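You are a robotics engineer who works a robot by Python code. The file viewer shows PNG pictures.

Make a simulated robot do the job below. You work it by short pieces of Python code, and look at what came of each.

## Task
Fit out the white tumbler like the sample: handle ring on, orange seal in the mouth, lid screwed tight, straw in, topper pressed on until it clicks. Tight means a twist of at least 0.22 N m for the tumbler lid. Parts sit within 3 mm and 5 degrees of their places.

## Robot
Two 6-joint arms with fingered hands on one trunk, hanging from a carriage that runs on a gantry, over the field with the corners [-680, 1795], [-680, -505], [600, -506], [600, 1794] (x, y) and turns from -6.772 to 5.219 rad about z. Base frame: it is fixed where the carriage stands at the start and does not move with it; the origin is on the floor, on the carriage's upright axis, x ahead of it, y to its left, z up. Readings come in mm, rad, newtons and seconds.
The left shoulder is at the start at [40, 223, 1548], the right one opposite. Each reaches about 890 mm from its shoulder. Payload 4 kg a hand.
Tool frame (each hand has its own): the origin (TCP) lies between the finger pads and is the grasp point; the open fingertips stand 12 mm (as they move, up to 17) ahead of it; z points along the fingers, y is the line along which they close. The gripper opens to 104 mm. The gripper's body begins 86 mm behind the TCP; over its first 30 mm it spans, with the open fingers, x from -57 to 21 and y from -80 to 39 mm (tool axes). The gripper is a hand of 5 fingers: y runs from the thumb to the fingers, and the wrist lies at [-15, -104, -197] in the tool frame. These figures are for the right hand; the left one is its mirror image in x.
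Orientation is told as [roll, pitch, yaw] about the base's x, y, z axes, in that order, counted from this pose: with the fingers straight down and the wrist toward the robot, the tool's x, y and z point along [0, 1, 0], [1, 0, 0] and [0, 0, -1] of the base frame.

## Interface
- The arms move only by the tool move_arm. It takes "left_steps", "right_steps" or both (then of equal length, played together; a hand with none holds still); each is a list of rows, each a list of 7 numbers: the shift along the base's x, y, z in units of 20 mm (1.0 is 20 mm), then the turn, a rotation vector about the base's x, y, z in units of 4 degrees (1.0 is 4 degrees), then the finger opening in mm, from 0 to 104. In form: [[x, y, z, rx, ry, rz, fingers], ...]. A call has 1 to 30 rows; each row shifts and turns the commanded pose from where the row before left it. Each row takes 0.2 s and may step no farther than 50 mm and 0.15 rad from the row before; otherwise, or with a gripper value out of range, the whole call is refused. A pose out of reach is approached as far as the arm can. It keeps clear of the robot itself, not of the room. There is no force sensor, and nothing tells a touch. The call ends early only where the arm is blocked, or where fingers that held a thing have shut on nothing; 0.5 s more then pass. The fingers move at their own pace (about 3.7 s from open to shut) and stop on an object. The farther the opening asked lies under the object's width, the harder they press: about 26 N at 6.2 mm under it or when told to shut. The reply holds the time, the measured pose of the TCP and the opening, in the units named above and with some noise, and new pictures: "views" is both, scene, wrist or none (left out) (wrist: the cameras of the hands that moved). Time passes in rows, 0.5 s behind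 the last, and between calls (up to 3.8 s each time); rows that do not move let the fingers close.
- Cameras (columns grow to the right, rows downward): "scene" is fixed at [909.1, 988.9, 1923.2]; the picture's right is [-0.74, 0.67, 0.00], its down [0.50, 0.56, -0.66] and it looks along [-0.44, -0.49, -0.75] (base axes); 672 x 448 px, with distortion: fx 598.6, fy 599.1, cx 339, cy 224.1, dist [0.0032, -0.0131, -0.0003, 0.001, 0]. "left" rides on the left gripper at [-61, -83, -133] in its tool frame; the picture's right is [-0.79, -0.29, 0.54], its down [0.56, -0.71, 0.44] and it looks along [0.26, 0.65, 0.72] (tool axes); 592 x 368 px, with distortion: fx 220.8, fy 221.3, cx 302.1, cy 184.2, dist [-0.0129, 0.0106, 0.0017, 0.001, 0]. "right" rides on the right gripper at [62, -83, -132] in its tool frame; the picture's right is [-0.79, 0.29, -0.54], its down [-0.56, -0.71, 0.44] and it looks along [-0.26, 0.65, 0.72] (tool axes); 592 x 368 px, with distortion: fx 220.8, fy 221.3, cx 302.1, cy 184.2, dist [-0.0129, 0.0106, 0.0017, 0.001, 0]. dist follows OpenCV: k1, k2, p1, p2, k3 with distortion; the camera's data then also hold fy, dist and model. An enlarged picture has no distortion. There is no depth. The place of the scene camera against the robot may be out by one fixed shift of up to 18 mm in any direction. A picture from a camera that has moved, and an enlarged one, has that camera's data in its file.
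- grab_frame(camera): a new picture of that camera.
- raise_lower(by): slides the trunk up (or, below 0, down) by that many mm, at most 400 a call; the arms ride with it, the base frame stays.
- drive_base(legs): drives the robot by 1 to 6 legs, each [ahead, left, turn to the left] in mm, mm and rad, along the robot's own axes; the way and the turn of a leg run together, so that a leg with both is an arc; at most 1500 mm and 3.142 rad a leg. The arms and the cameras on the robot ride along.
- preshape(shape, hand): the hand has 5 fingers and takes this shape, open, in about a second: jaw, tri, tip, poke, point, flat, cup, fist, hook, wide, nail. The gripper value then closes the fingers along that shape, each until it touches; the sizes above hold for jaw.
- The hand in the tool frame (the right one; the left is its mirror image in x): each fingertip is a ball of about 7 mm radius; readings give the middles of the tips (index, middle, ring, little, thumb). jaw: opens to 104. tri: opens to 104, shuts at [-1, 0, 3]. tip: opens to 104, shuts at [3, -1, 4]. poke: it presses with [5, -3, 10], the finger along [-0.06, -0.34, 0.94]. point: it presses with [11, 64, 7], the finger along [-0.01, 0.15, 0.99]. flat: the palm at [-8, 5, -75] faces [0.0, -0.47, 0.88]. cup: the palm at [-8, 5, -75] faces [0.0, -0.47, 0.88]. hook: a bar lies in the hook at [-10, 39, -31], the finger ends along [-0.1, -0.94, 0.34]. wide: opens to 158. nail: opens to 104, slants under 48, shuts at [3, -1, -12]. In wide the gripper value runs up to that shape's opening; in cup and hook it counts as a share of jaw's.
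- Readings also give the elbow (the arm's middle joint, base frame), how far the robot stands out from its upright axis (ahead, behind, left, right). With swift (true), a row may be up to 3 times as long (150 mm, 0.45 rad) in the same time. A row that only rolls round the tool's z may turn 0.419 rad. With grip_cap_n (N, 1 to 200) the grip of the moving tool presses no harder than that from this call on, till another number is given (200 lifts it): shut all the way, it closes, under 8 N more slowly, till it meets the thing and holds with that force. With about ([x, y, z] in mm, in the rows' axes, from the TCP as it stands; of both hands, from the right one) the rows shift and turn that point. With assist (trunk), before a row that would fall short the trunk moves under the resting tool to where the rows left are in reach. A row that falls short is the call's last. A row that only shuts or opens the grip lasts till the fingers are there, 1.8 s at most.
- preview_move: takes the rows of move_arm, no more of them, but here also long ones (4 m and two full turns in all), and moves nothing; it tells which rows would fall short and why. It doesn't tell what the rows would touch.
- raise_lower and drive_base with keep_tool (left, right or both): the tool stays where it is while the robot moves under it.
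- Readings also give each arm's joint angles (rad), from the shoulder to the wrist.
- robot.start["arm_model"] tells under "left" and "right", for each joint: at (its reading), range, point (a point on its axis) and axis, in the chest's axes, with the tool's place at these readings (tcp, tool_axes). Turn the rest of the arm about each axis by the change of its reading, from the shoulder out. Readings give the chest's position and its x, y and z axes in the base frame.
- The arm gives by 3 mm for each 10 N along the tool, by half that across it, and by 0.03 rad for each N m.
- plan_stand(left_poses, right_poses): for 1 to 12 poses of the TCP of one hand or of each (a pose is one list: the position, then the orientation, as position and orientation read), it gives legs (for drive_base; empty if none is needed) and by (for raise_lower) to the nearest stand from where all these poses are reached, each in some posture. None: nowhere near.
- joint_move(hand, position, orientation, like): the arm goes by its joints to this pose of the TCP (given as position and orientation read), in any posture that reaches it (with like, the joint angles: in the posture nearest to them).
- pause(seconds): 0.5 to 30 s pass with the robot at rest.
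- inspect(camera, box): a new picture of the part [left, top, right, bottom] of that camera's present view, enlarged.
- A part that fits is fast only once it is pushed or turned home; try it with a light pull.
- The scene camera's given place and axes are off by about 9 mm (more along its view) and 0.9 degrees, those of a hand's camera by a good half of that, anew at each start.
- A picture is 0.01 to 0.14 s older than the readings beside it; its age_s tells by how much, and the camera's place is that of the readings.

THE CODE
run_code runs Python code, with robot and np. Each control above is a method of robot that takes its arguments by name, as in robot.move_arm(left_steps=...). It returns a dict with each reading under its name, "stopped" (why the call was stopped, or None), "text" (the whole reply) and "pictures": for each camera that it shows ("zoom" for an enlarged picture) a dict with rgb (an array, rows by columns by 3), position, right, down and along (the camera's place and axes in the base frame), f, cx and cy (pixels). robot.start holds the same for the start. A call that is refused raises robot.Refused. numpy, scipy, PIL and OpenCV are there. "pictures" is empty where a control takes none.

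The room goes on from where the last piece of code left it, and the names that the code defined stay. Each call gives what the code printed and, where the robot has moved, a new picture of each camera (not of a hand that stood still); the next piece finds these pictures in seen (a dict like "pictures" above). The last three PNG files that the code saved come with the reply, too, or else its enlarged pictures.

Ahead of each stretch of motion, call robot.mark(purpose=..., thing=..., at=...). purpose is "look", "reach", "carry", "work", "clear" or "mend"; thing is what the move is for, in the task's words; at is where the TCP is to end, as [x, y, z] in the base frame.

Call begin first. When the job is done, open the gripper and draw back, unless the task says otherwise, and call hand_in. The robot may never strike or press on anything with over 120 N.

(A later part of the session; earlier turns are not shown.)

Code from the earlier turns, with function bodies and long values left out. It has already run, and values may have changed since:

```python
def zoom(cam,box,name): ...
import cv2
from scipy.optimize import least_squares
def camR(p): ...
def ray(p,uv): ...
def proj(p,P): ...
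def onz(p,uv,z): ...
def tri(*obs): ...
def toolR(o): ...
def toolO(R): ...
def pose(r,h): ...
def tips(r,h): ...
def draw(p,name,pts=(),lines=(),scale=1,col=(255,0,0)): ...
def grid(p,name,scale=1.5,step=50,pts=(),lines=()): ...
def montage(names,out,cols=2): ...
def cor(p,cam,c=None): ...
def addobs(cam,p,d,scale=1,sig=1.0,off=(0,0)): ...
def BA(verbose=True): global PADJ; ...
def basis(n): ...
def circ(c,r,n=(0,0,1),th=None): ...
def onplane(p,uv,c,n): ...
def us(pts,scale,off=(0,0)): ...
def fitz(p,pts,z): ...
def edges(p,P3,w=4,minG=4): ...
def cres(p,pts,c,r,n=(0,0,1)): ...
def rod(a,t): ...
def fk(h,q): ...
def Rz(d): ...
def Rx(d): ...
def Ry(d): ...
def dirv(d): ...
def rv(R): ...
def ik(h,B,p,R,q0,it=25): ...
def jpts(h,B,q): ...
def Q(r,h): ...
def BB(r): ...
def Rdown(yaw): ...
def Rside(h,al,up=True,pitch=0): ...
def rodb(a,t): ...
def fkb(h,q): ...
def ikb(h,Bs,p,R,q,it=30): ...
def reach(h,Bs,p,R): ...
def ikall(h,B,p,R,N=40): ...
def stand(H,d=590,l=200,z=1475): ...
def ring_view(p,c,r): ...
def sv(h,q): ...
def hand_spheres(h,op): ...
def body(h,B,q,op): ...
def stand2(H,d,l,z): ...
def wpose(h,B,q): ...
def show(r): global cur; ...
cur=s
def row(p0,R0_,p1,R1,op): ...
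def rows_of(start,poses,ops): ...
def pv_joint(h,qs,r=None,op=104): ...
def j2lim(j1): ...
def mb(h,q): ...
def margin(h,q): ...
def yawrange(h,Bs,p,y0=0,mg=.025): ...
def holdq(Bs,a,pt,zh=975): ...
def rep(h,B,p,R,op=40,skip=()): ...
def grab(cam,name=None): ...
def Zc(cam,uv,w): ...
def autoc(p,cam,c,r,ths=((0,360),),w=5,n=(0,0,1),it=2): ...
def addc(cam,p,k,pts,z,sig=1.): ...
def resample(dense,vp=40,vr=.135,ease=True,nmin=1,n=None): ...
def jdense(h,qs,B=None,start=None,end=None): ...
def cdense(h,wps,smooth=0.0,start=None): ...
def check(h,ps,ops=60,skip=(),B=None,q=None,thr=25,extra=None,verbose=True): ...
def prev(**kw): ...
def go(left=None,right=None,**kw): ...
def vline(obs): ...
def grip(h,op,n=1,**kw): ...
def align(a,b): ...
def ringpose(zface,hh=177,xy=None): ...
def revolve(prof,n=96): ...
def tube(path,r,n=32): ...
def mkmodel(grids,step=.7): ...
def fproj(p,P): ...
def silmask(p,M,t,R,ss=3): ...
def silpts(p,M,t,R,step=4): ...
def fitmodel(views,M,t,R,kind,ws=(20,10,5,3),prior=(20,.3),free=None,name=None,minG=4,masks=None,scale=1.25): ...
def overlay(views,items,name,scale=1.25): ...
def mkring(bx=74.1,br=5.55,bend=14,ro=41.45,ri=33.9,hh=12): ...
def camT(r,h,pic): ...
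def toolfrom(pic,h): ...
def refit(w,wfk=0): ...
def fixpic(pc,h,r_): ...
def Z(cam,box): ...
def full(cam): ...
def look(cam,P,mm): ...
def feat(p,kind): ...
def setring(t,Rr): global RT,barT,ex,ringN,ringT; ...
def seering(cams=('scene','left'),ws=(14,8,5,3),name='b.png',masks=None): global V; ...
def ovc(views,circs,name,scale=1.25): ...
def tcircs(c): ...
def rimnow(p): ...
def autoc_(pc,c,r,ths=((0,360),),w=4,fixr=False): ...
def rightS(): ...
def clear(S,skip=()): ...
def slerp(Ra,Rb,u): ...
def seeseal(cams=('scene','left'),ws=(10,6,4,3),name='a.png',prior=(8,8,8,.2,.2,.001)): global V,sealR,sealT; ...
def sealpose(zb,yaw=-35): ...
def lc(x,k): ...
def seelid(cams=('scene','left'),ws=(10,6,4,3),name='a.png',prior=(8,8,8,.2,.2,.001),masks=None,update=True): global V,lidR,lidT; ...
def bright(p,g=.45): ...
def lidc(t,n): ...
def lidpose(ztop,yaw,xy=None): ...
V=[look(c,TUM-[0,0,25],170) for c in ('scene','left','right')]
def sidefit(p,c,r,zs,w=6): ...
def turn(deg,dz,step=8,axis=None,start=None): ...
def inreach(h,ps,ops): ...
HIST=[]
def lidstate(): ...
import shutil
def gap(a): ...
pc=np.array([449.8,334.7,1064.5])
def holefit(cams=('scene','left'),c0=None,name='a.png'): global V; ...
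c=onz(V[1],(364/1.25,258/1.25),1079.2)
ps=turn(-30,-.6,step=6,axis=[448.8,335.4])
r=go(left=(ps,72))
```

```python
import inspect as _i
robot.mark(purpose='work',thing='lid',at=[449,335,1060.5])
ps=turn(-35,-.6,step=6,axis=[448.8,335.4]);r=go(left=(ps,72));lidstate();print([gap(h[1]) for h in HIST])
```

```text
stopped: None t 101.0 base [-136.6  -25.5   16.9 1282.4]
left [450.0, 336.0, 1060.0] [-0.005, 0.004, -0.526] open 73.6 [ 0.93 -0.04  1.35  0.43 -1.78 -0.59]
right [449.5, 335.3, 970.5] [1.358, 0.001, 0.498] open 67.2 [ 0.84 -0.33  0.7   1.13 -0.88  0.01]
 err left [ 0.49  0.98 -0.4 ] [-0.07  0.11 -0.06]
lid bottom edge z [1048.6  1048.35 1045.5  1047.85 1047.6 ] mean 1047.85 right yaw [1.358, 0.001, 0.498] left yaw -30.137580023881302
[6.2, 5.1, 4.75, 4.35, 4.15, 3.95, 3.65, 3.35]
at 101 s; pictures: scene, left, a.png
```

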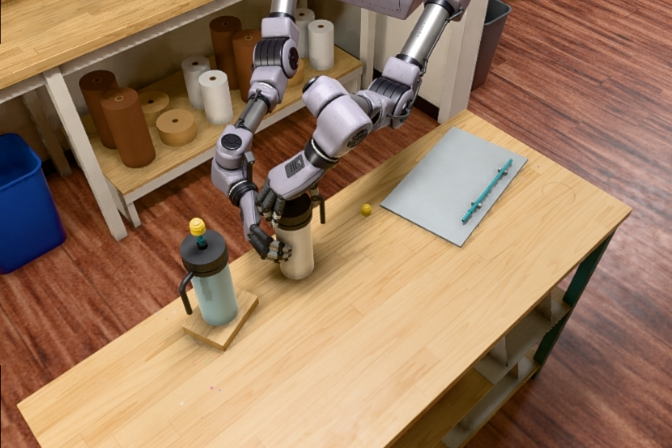

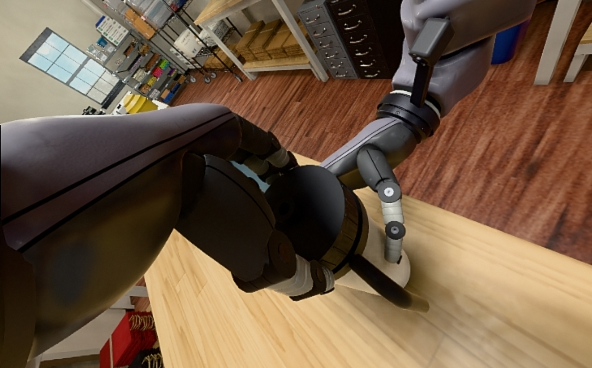

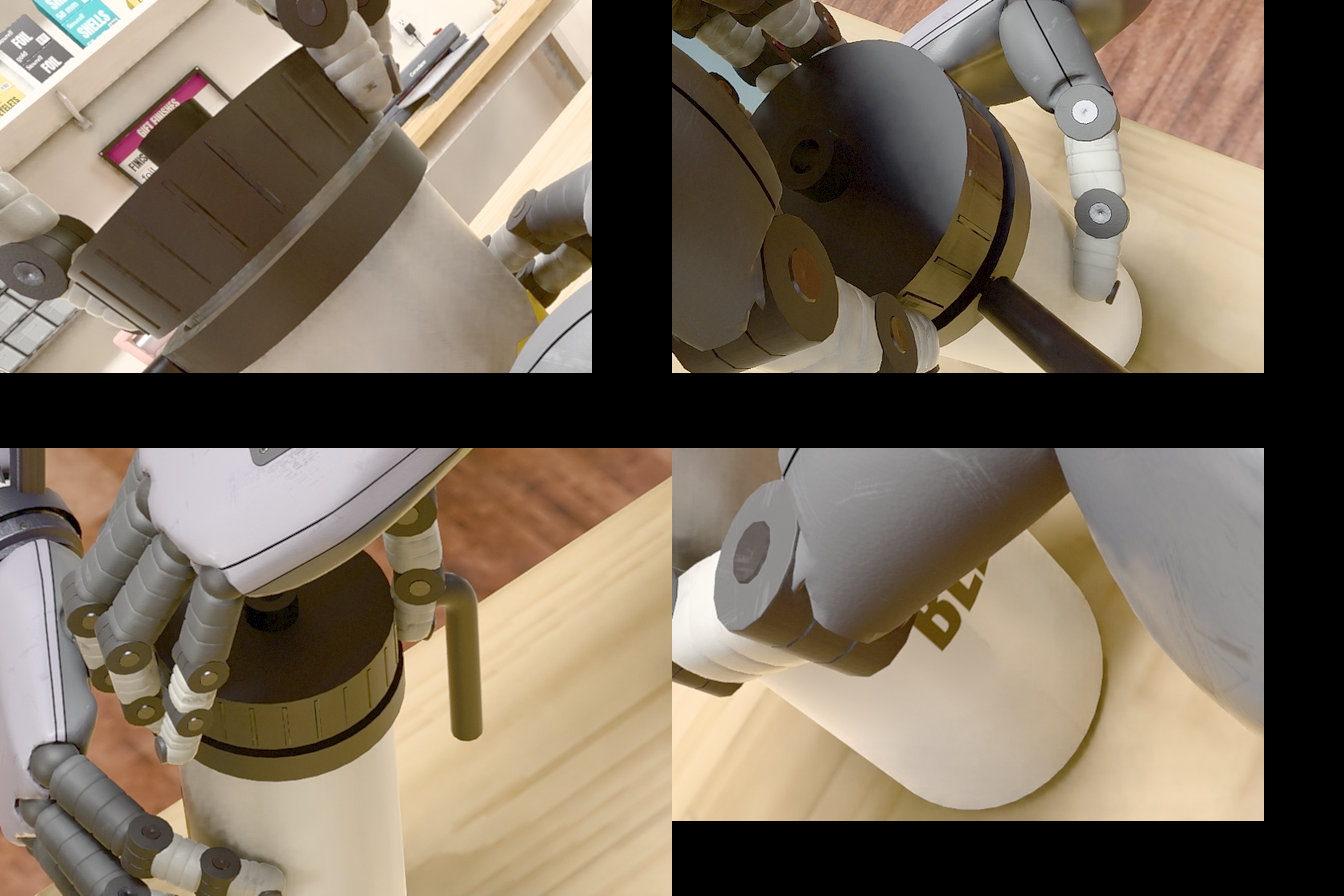

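```python
fs=[]
for j,h in enumerate(HIST[-3:]):
    print(h[0]['right_position'],h[0]['right_orientation'],h[0]['right_opening'],h[0]['right_fingertips'],h[0]['left_opening'],h[0]['left_fingertips'])
for j,h in enumerate(HIST[-2:]):
    for k in (3,4):
        draw(bright(h[k],.55),f'_c{j}{k}.png');fs.append(f'_c{j}{k}.png')
montage(fs,'a.png')
fs=[]
for j,h in enumerate(HIST[-2:]):
    for k in (1,2):
        draw(bright(h[k],.55),f'_c{j}{k}.png');fs.append(f'_c{j}{k}.png')
montage(fs,'b.png')
for i in range(5):
    g=robot.grab_frame(camera='right');print(g['right_position'],g['right_orientation'],g['left_orientation'])
```

```text
[447.6, 336.8, 970.7] [1.359, 0.001, 0.501] 68.9 [[7.8, 41.1, 3.4], [-9.7, 41.5, 4.4], [-29.6, 40.6, -0.1], [-50.7, 38.3, -11.9], [1.0, -41.9, 3.6]] 72.3 [[-10.1, 43.8, 4.1], [10.5, 45.1, 4.1], [29.0, 39.1, 0.0], [51.2, 39.7, -11.7], [-0.3, -44.2, 2.7]]
[447.6, 336.8, 970.7] [1.359, 0.001, 0.501] 68.6 [[7.8, 41.1, 3.4], [-9.7, 41.5, 4.4], [-29.6, 40.6, -0.1], [-50.7, 38.3, -11.9], [0.0, -42.2, 2.9]] 71.1 [[-10.1, 43.8, 4.1], [10.5, 45.1, 4.1], [29.0, 39.1, 0.0], [51.2, 39.7, -11.7], [0.1, -45.2, 1.9]]
[449.5, 335.3, 970.5] [1.358, 0.001, 0.498] 67.2 [[7.8, 41.1, 3.4], [-9.7, 41.5, 4.4], [-29.6, 40.6, -0.1], [-50.7, 38.3, -11.9], [0.0, -42.2, 2.9]] 73.6 [[-10.0, 44.7, 3.9], [10.5, 45.1, 4.1], [29.0, 39.1, 0.0], [51.2, 39.7, -11.7], [0.1, -42.5, 3.2]]
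Traceback (most recent call last):
  File "code103", line 14, in <module>
    g=robot.grab_frame(camera='right');print(g['right_position'],g['right_orientation'],g['left_orientation'])
                                             ~^^^^^^^^^^^^^^^^^^
KeyError: 'right_position'
at 101 s; pictures: a.png, b.png
```

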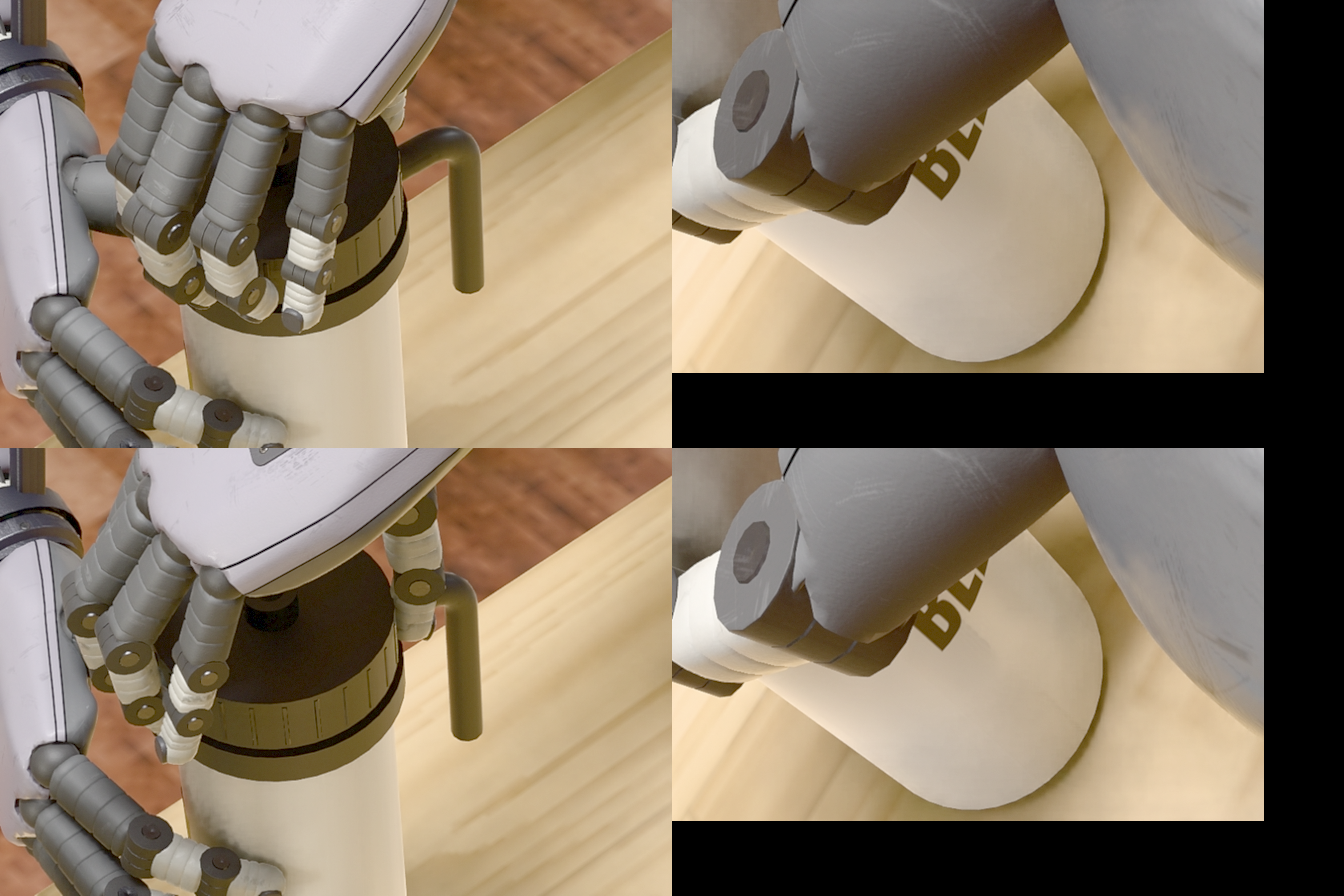

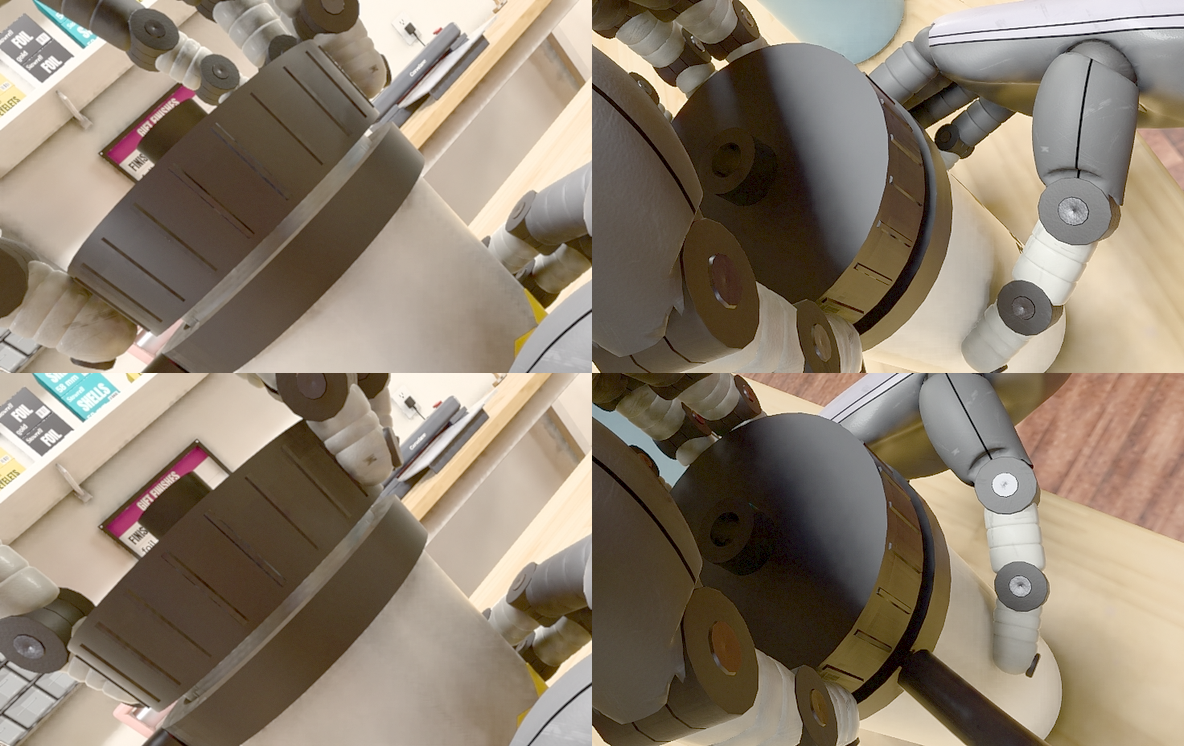

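```python
ps=turn(-30,-.3,step=5,axis=[448.8,335.4]);r=go(left=(ps,72));lidstate();print([gap(h[1]) for h in HIST])
```

```text
stopped: None t 103.0 base [-136.9  -25.6   16.9 1282.4]
left [447.6, 333.8, 1061.0] [-0.004, 0.007, -1.045] open 72.8 [ 1.09  0.01  1.04  0.67 -1.89 -1.05]
right [447.7, 335.3, 970.1] [1.358, 0.0, 0.499] open 67.2 [ 0.84 -0.34  0.7   1.13 -0.88  0.01]
 err left [-2.54 -1.52  1.3 ] [0.18 0.04 0.26]
lid bottom edge z [1047.3  1047.15 1044.75 1046.9  1046.75] mean 1046.9 right yaw [1.358, 0.0, 0.499] left yaw -59.87408959117102
[6.2, 5.1, 4.75, 4.35, 4.15, 3.95, 3.65, 3.35, 3.05]
at 103 s; pictures: scene, left, a.png
```

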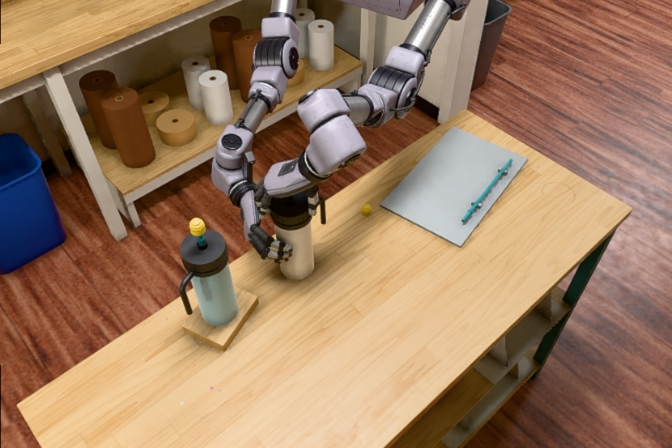

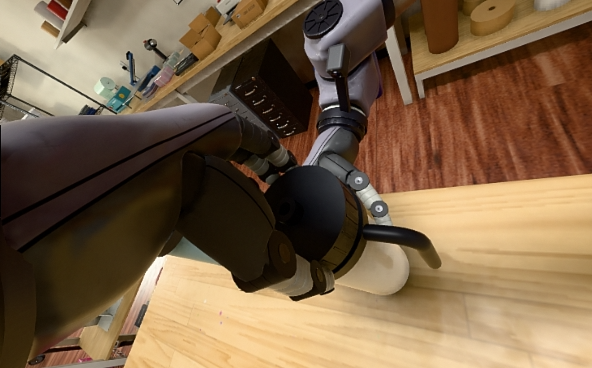

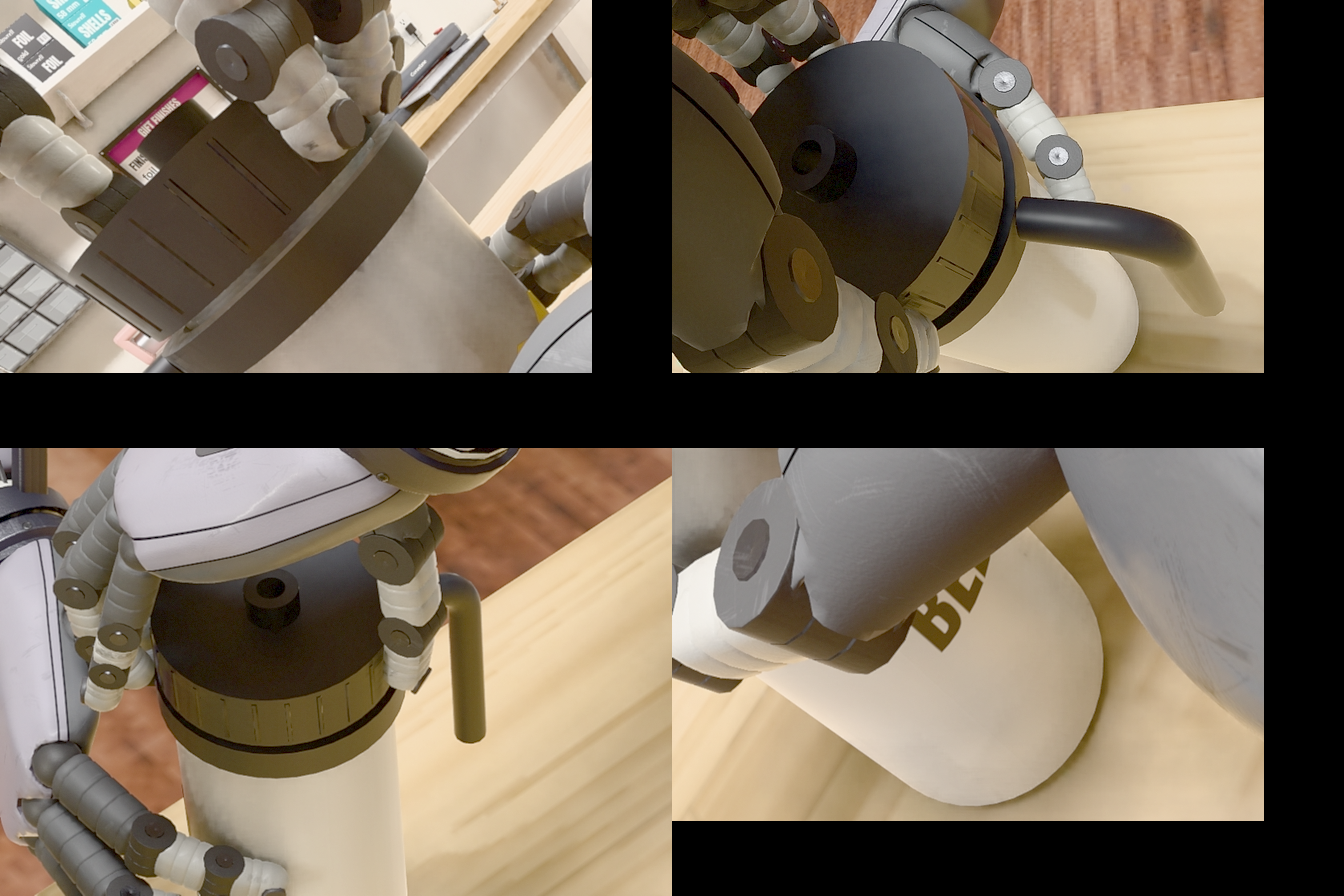

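```python
ps=resample(cdense('left',[([449.3,334.9,1063.0],Rdown(10)),([449.3,334.9,1063.0],Rdown(75))]),vr=.14)
print(len(ps));check('left',ps,94,thr=15)
ps2=turn(135,2.0,step=20,axis=[448.8,335.0]);print(len(ps2));print(np.round(rows_of(pose(cur,'left'),ps2,94),2))
print(inreach('left',ps2,94))
```

```text
18
0 [ 448.  334. 1061.] [ 1.06  0.01  1.11  0.65 -1.89 -0.98] e0.000 dq0.07 sv0.29 m0.12 {'tum': 6, 'ring': 11}
1 [ 448.  334. 1061.] [ 1.01 -0.    1.2   0.6  -1.86 -0.85] e0.000 dq0.13 sv0.33 m0.15 {'tum': 7, 'ring': 11}
2 [ 448.  334. 1062.] [ 0.97 -0.02  1.28  0.53 -1.82 -0.73] e0.000 dq0.12 sv0.37 m0.18 {'tum': 7, 'ring': 11}
3 [ 448.  334. 1062.] [ 0.94 -0.04  1.34  0.45 -1.79 -0.62] e0.000 dq0.11 sv0.40 m0.21 {'tum': 7, 'ring': 11, 'arm': 13}
4 [ 448.  334. 1062.] [ 0.91 -0.06  1.39  0.35 -1.77 -0.51] e0.000 dq0.11 sv0.43 m0.24 {'tum': 7, 'ring': 12, 'arm': 9}
5 [ 449.  334. 1062.] [ 0.88 -0.09  1.43  0.25 -1.74 -0.41] e0.000 dq0.10 sv0.45 m0.27 {'tum': 7, 'ring': 12, 'arm': 7}
6 [ 449.  335. 1062.] [ 0.86 -0.13  1.46  0.14 -1.71 -0.31] e0.000 dq0.11 sv0.47 m0.25 {'tum': 7, 'ring': 12, 'bar': 14, 'arm': 8}
7 [ 449.  335. 1063.] [ 0.85 -0.16  1.47  0.02 -1.69 -0.21] e0.000 dq0.12 sv0.48 m0.22 {'tum': 7, 'ring': 12, 'bar': 13, 'arm': 8}
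8 [ 449.  335. 1063.] [ 0.84 -0.2   1.47 -0.09 -1.66 -0.1 ] e0.000 dq0.12 sv0.48 m0.18 {'tum': 7, 'ring': 12, 'arm': 8}
9 [ 449.  335. 1063.] [ 0.83 -0.23  1.45 -0.21 -1.64  0.01] e0.000 dq0.12 sv0.48 m0.14 {'tum': 7, 'ring': 12, 'arm': 9}
10 [ 449.  335. 1063.] [ 0.83 -0.26  1.43 -0.33 -1.63  0.12] e0.000 dq0.12 sv0.48 m0.11 {'tum': 8, 'ring': 12, 'arm': 13}
11 [ 449.  335. 1063.] [ 0.83 -0.29  1.4  -0.43 -1.62  0.25] e0.000 dq0.12 sv0.47 m0.09 {'tum': 8, 'ring': 12}
12 [ 449.  335. 1063.] [ 0.84 -0.31  1.36 -0.54 -1.61  0.38] e0.000 dq0.13 sv0.46 m0.06 {'tum': 8, 'ring': 12}
13 [ 449.  335. 1063.] [ 0.85 -0.33  1.31 -0.63 -1.62  0.51] e0.000 dq0.14 sv0.44 m0.05 {'tum': 8, 'ring': 12}
14 [ 449.  335. 1063.] [ 0.87 -0.34  1.25 -0.7  -1.64  0.65] e0.000 dq0.14 sv0.42 m0.04 {'tum': 8, 'ring': 12}
15 [ 449.  335. 1063.] [ 0.9  -0.35  1.18 -0.77 -1.67  0.79] e0.000 dq0.14 sv0.40 m0.03 {'tum': 8, 'ring': 12}
16 [ 449.  335. 1063.] [ 0.93 -0.36  1.1  -0.82 -1.71  0.94] e0.000 dq0.15 sv0.37 m0.03 {'tum': 8, 'ring': 12}
17 [ 449.  335. 1063.] [ 0.95 -0.36  1.06 -0.84 -1.73  1.02] e0.000 dq0.07 sv0.36 m0.03 {'tum': 8, 'ring': 12}
8
[[ 0.01 -0.01  0.01 -0.   -0.    2.41 94.  ]
 [ 0.03 -0.01  0.01 -0.    0.    4.82 94.  ]
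 [ 0.03 -0.    0.01  0.    0.    4.82 94.  ]
 [ 0.03  0.01  0.01 -0.   -0.    4.82 94.  ]
 [ 0.02  0.02  0.01 -0.    0.    4.82 94.  ]
 [ 0.02  0.02  0.01  0.   -0.    4.82 94.  ]
 [ 0.01  0.03  0.01 -0.    0.    4.82 94.  ]
 [ 0.    0.01  0.01  0.   -0.    2.41 94.  ]]
every row is in reach
True
at 103 s; pictures: scene
```

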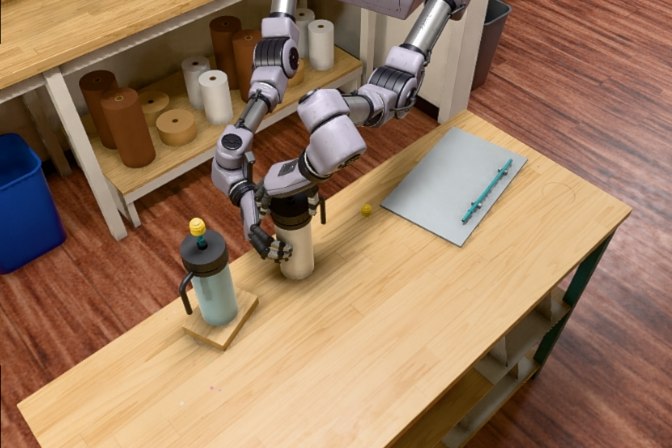

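```python
robot.mark(purpose='reach',thing='lid',at=[449,335,1062])
grip('left',94)
ps=resample(cdense('left',[([448.8,334.9,1062.5],Rdown(10)),([448.8,334.9,1062.0],Rdown(75))]),vr=.14)
r=go(left=(ps,94));lidstate()
```

```text
stopped: None t 104.3 base [-136.8  -25.5   16.9 1282.4]
left [448.6, 335.0, 1060.9] [-0.005, 0.006, -1.053] open 94.5 [ 1.1   0.01  1.03  0.67 -1.9  -1.06]
right [447.5, 335.5, 970.2] [1.358, 0.0, 0.503] open 68.1 [ 0.84 -0.34  0.7   1.13 -0.88  0.01]
[[-10.1, 54.2, 3.6], [9.6, 54.1, 3.5], [31.0, 54.2, 1.5], [52.6, 48.1, -15.6], [1.5, -54.9, 3.2]]
stopped: None t 108.2 base [-136.7  -25.5   16.9 1282.4]
left [450.9, 334.4, 1062.1] [-0.003, -0.003, 1.312] open 94.5 [ 0.95 -0.36  1.05 -0.84 -1.72  1.03]
right [447.7, 335.4, 970.2] [1.358, -0.002, 0.503] open 68.1 [ 0.84 -0.34  0.7   1.13 -0.88  0.01]
 err left [ 2.1 -0.5  0.1] [ 0.12 -0.21  0.17]
lid bottom edge z [1047.2  1052.1  1044.85 1047.05 1047.  ] mean 1047.05 right yaw [1.358, -0.002, 0.503] left yaw 75.17206272116401
at 108 s; pictures: scene, left, a.png
```

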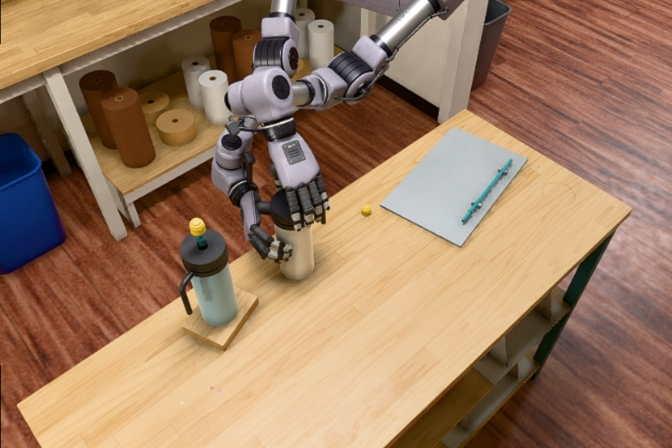

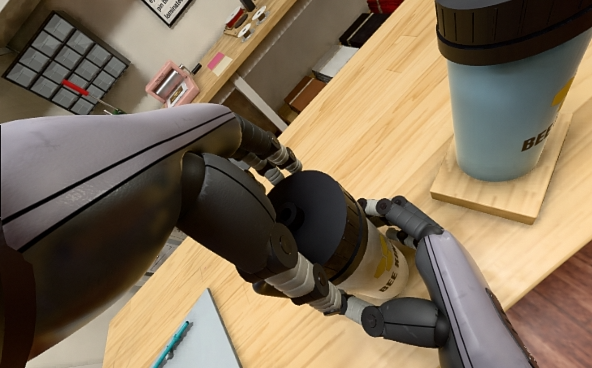

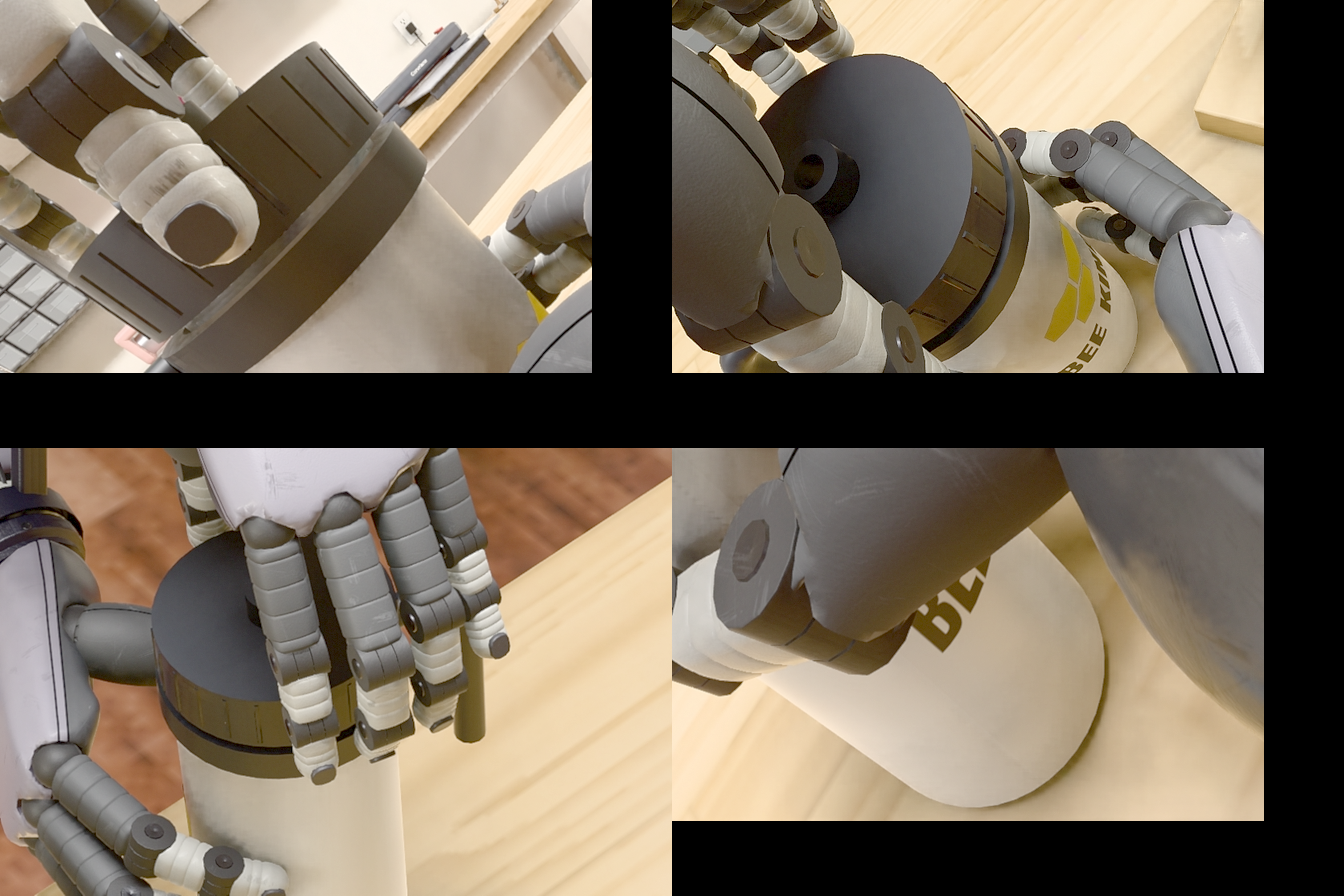

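```python
s=cor(Z('left',[430,0,592,100]),'left');print(s['position'])
draw(bright(s,.45),'a.png')
```

```text
[ 485.67  234.25 1188.44]
at 108 s; pictures: a.png
```

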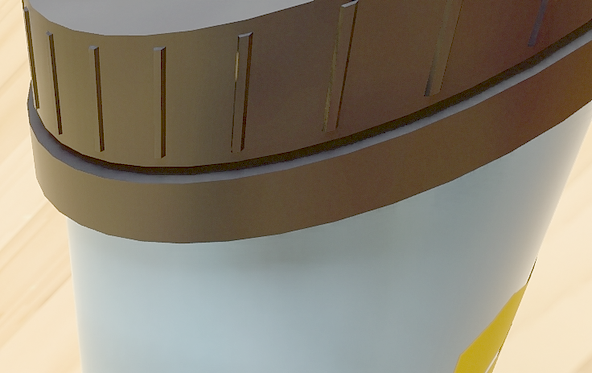

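```python
grip('left',72)
robot.mark(purpose='work',thing='lid',at=[449,335,1061.5])
ps=turn(-20,-.3,step=4,axis=[448.6,335.0]);r=go(left=(ps,72));lidstate();print([gap(h[1]) for h in HIST])
```

```text
stopped: None t 109.7 base [-136.9  -25.5   16.9 1282.4]
left [449.5, 333.8, 1060.3] [-0.002, -0.001, 1.31] open 75.4 [ 0.95 -0.36  1.05 -0.84 -1.72  1.02]
right [447.1, 335.5, 969.3] [1.361, 0.0, 0.501] open 67.8 [ 0.84 -0.34  0.69  1.13 -0.87  0.01]
[[-10.6, 42.9, 3.8], [9.9, 45.4, 3.4], [29.0, 40.0, 0.8], [51.0, 39.7, -11.4], [1.6, -43.4, 4.6]]
stopped: None t 111.4 base [-136.8  -25.6   16.9 1282.4]
left [448.3, 335.2, 1062.0] [-0.003, -0.002, 0.96] open 74.8 [ 0.86 -0.35  1.25 -0.71 -1.63  0.65]
right [447.2, 335.2, 969.4] [1.361, 0.0, 0.501] open 67.1 [ 0.84 -0.34  0.7   1.13 -0.88  0.01]
 err left [-0.74  1.64  2.  ] [ 0.01 -0.08 -0.05]
lid bottom edge z [1047.05 1047.   1044.8  1046.9  1046.85] mean 1046.9 right yaw [1.361, 0.0, 0.501] left yaw 55.00394833255903
[6.2, 5.1, 4.75, 4.35, 4.15, 3.95, 3.65, 3.35, 3.05, 2.7, 0.7]
at 111 s; pictures: scene, left, a.png
```

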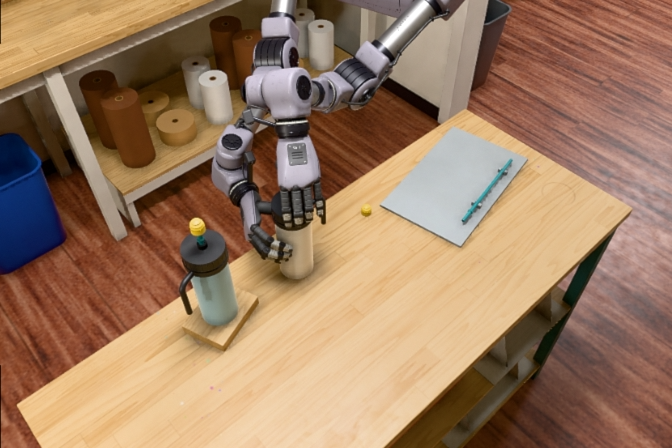

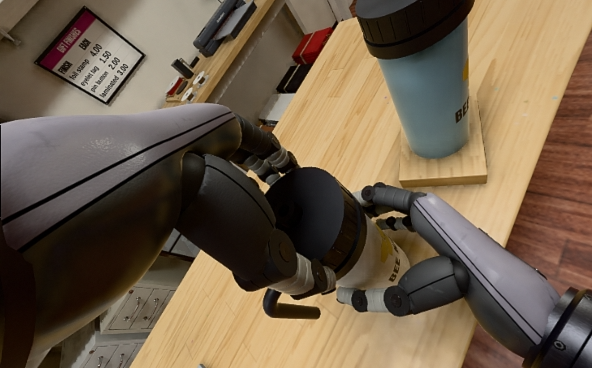

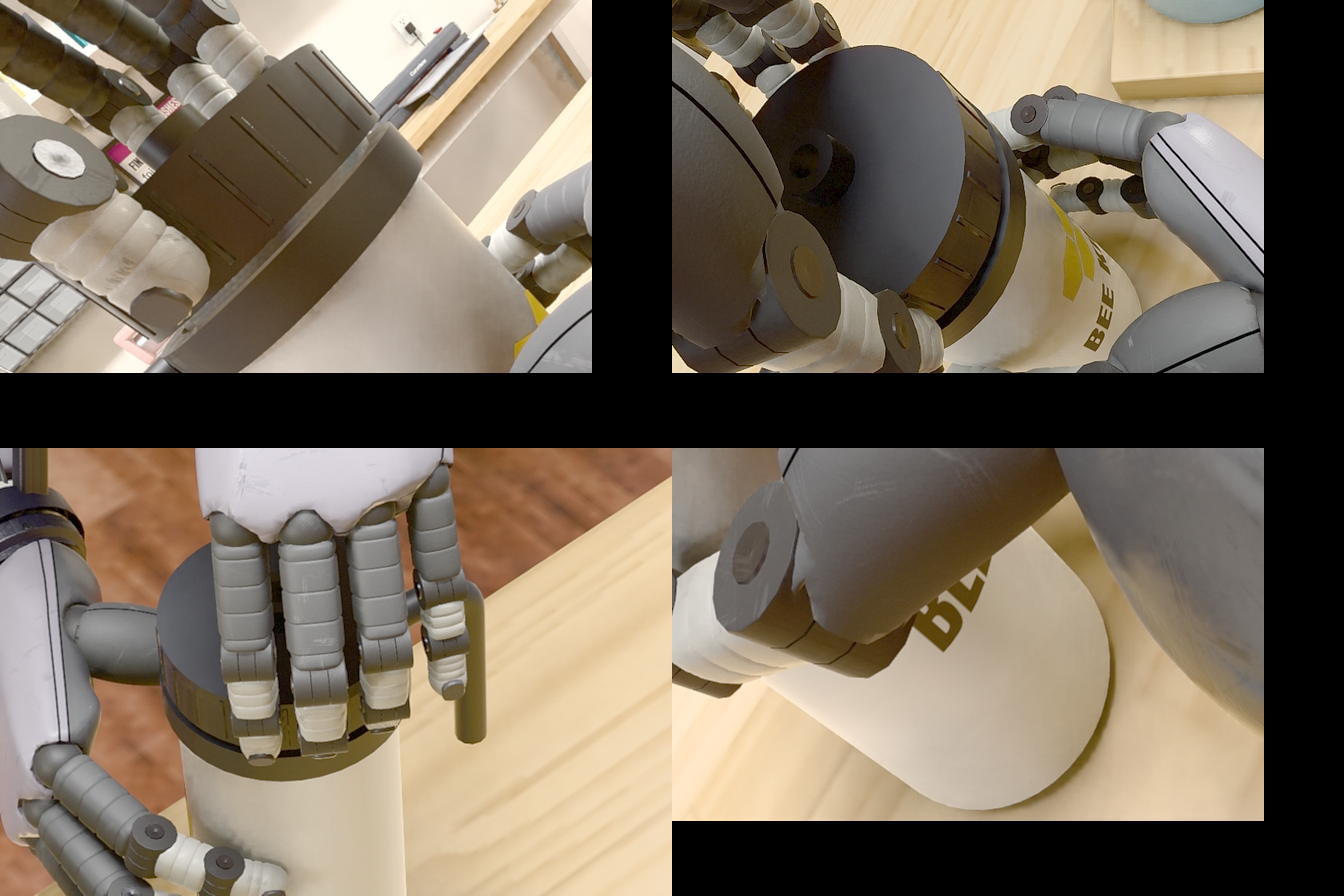

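```python
ps=turn(-30,-.4,step=5,axis=[448.6,335.0]);r=go(left=(ps,72));lidstate();print([gap(h[1]) for h in HIST])
```

```text
stopped: None t 113.3 base [-136.8  -25.6   16.9 1282.4]
left [448.9, 334.1, 1059.8] [-0.005, -0.002, 0.439] open 75.1 [ 0.82 -0.27  1.43 -0.35 -1.61  0.15]
right [448.5, 336.5, 969.9] [1.361, 0.001, 0.501] open 67.1 [ 0.84 -0.34  0.7   1.13 -0.88  0.01]
 err left [ 0.46 -1.22 -1.8 ] [-0.1  -0.05  0.15]
lid bottom edge z [1047.55 1045.65 1045.5  1047.1  1046.95] mean 1046.95 right yaw [1.361, 0.001, 0.501] left yaw 25.15284720624314
[6.2, 5.1, 4.75, 4.35, 4.15, 3.95, 3.65, 3.35, 3.05, 2.7, 0.7, 0.75]
at 113 s; pictures: scene, left, a.png
```

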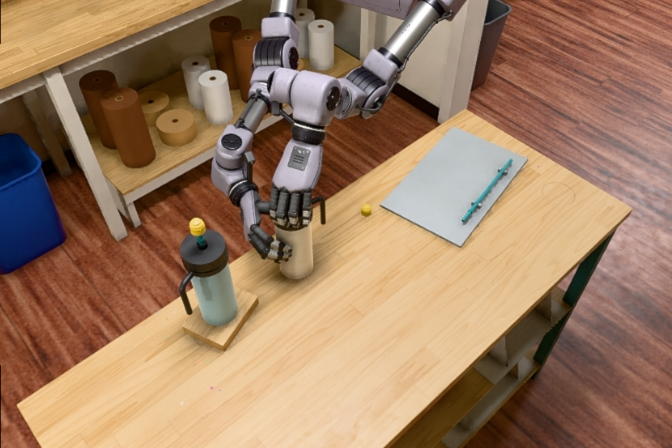

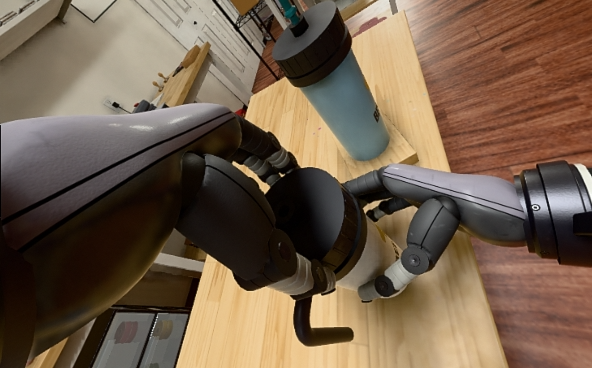

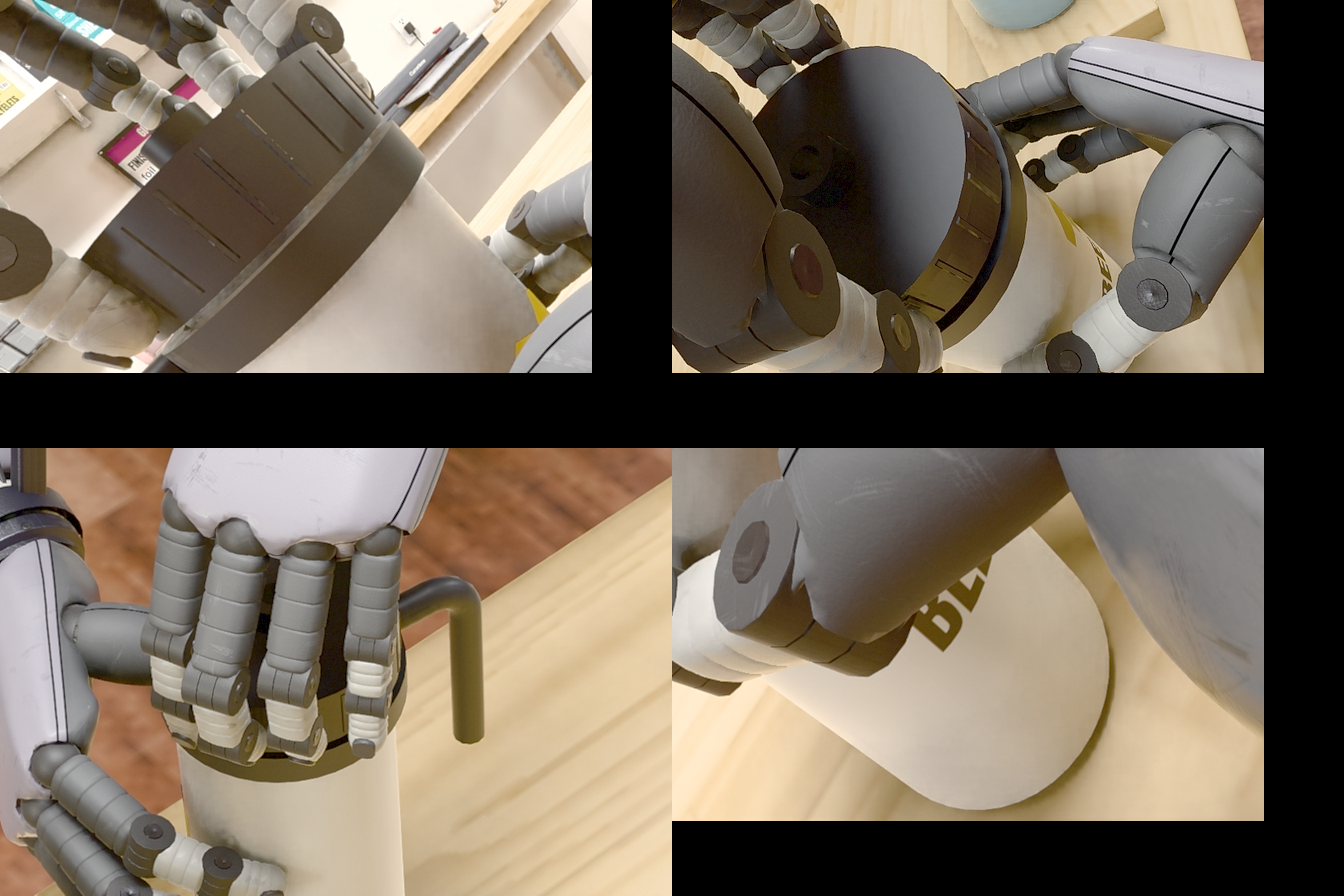

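```python
ps=turn(-35,-.4,step=5,axis=[448.6,335.0]);r=go(left=(ps,72));lidstate();print([gap(h[1]) for h in HIST])
```

```text
stopped: None t 115.4 base [-136.7  -25.5   16.9 1282.4]
left [448.9, 334.8, 1059.6] [0.002, -0.005, -0.167] open 73.4 [ 0.86 -0.12  1.46  0.16 -1.71 -0.33]
right [448.7, 336.5, 969.9] [1.358, 0.0, 0.503] open 67.4 [ 0.85 -0.33  0.69  1.14 -0.88  0.  ]
 err left [0.57 0.71 0.2 ] [ 0.37 -0.24  0.28]
lid bottom edge z [1045.65 1045.45 1045.2  1046.55 1046.35] mean 1045.65 right yaw [1.358, 0.0, 0.503] left yaw -9.568395178684748
[6.2, 5.1, 4.75, 4.35, 4.15, 3.95, 3.65, 3.35, 3.05, 2.7, 0.7, 0.75, 2.2]
at 115 s; pictures: scene, left, a.png
```

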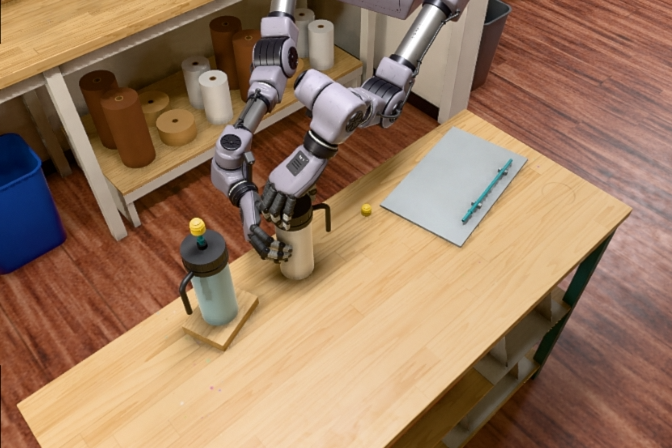

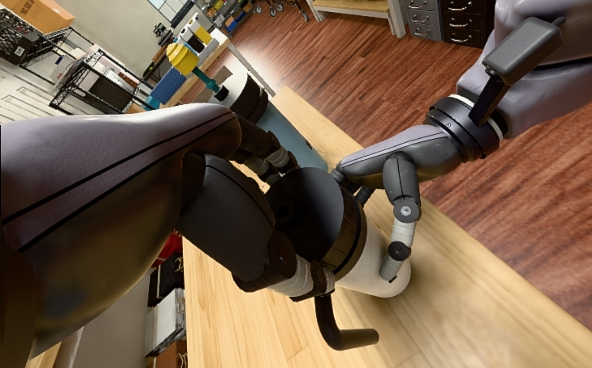

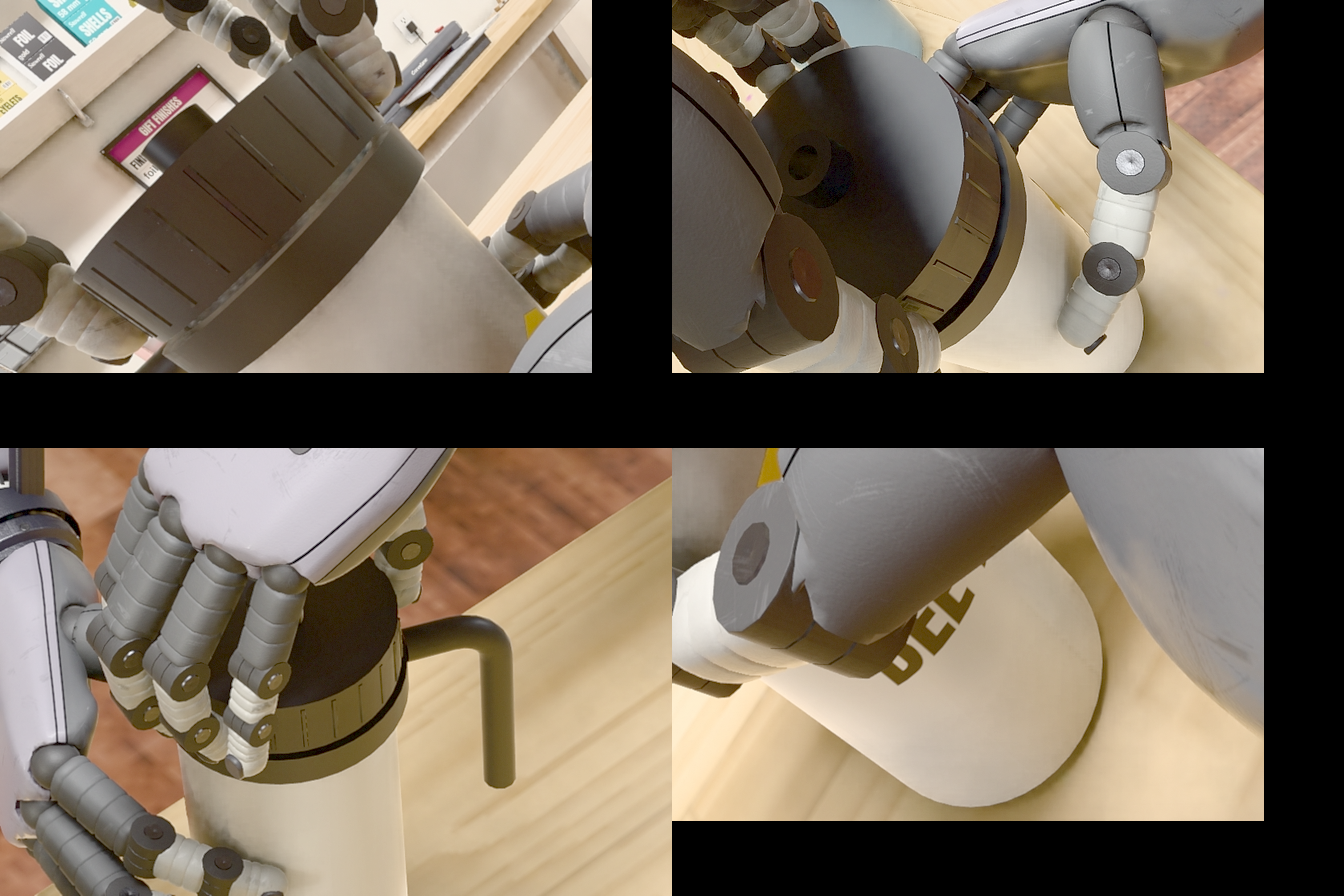

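```python
def bgshift(a,b,boxes):
    o=[]
    for (x0,y0,x1,y1) in boxes:
        A=cv2.cvtColor(a['rgb'],cv2.COLOR_RGB2GRAY).astype(np.float32);Bq=cv2.cvtColor(b['rgb'],cv2.COLOR_RGB2GRAY).astype(np.float32)
        W=np.array([[1,0,x0],[0,1,y0]],np.float32)
        try: cc,W=cv2.findTransformECC(A[y0:y1,x0:x1],Bq,W,cv2.MOTION_TRANSLATION,(3,100,1e-5),None,3);o.append((round(W[0,2]-x0,2),round(W[1,2]-y0,2),round(cc,2)))
        except Exception as e: o.append(None)
    return o
a0=HIST[9][1];print(a0['f'],a0['right'],a0['down'])
for i,h in enumerate(HIST):
    print(i,h[0]['right_orientation'],h[0]['right_opening'],round(np.degrees(h[0]['left_orientation'][2])),[tuple(map(float,np.round(x,2))) if x else None for x in bgshift(a0,h[1],[(420,15,520,90),(480,110,590,190)])])
print(cur['right_fingertips'],cur['left_fingertips'])
s=look('scene',[420,340,1000],220)
draw(bright(s,.6),'a.png')
for az in (177,165,160,155,150): print(az,proj(s,np.r_[(np.array([448.5,335.3,0])+74.3*dirv(az))[:2],960]))
```

```text
528.9 [ 0.6  -0.47 -0.65] [-0.76 -0.08 -0.64]
0 [1.359, -0.001, 0.501] 67.9 113 [(0.13, 0.4, 1.0), (0.48, 0.25, 1.0)]
1 [1.359, 0.001, 0.502] 67.9 13 [(-1.85, -1.06, 1.0), (-2.02, 0.7, 0.99)]
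2 [1.359, 0.001, 0.5] 67.6 -29 [(-2.64, -0.64, 1.0), (-1.04, -1.3, 0.99)]
3 [1.359, -0.001, 0.5] 68.2 -67 [(-2.44, 0.39, 1.0), (-1.11, -0.42, 0.98)]
4 [1.358, -0.001, 0.5] 67.2 60 [(-0.17, 0.11, 1.0), (1.05, -1.07, 1.0)]
5 [1.359, 0.001, 0.501] 68.9 35 [(-0.85, 0.25, 1.0), (-1.17, 1.13, 1.0)]
6 [1.359, 0.001, 0.501] 68.6 5 [(-0.85, 0.32, 1.0), (-0.8, 0.7, 1.0)]
7 [1.358, 0.001, 0.498] 67.2 -30 [(-1.16, 0.88, 1.0), (0.41, -0.96, 0.99)]
8 [1.358, 0.0, 0.499] 67.2 -60 [(-0.35, 0.62, 1.0), (0.83, -0.92, 0.99)]
9 [1.358, -0.002, 0.503] 68.1 75 [(0.01, -0.02, 1.0), (0.14, -0.13, 1.0)]
10 [1.361, 0.0, 0.501] 67.1 55 [(-0.64, -0.12, 1.0), (-0.5, 0.16, 1.0)]
11 [1.361, 0.001, 0.501] 67.1 25 [(-1.37, -0.22, 1.0), (-1.64, 0.84, 0.99)]
12 [1.358, 0.0, 0.503] 67.4 -10 [(0.63, -1.11, 1.0), (-0.31, 0.5, 1.0)]
[[8.3, 40.7, 4.4], [-9.4, 41.1, 3.9], [-30.4, 41.6, 0.4], [-50.7, 38.3, -11.9], [0.9, -41.9, 2.7]] [[-10.0, 43.7, 3.4], [10.9, 43.6, 3.6], [29.0, 40.0, 0.8], [51.0, 39.7, -11.4], [0.2, -43.6, 3.3]]
177 [[440.8  234.49]]
165 [[464.3 261.9]]
160 [[471.81 274.46]]
155 [[477.88 287.56]]
150 [[482.45 301.11]]
at 115 s; pictures: a.png
```

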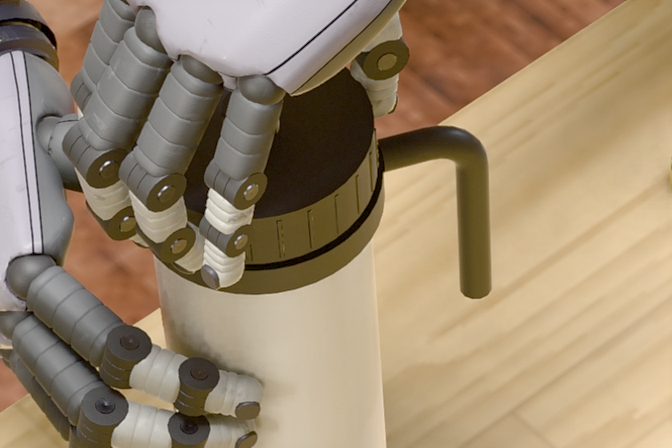

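```python
r=robot.move_arm(left_steps=[[0,0,0,0,0,0,60]]*2,right_steps=[[0,0,0,0,0,0,52]]*2);show(r);print(r['left_fingertips'],r['right_fingertips']);lidstate()
print(bgshift(a0,HIST[-1][1],[(420,15,520,90),(480,110,590,190)]))
```

```text
stopped: None t 116.3 base [-136.7  -25.5   16.9 1282.4]
left [448.6, 334.8, 1059.7] [0.0, -0.003, -0.165] open 72.1 [ 0.86 -0.12  1.45  0.15 -1.71 -0.33]
right [448.4, 336.3, 970.0] [1.358, 0.002, 0.503] open 63.4 [ 0.85 -0.33  0.69  1.14 -0.88  0.01]
[[-9.4, 42.4, 4.0], [10.9, 43.6, 3.6], [28.9, 38.1, 1.0], [51.8, 37.9, -11.9], [1.6, -43.3, 3.0]] [[8.3, 40.7, 4.4], [-9.9, 40.3, 3.6], [-30.4, 41.6, 0.4], [-50.0, 36.3, -11.6], [0.3, -40.4, 3.1]]
lid bottom edge z [1045.95 1045.6  1045.35 1046.65 1046.4 ] mean 1045.95 right yaw [1.358, 0.002, 0.503] left yaw -9.453803619658583
[(np.float32(0.66), np.float32(-1.89), 1.0), (np.float32(-0.83), np.float32(0.61), 1.0)]
at 116 s; pictures: scene, right, a.png
```

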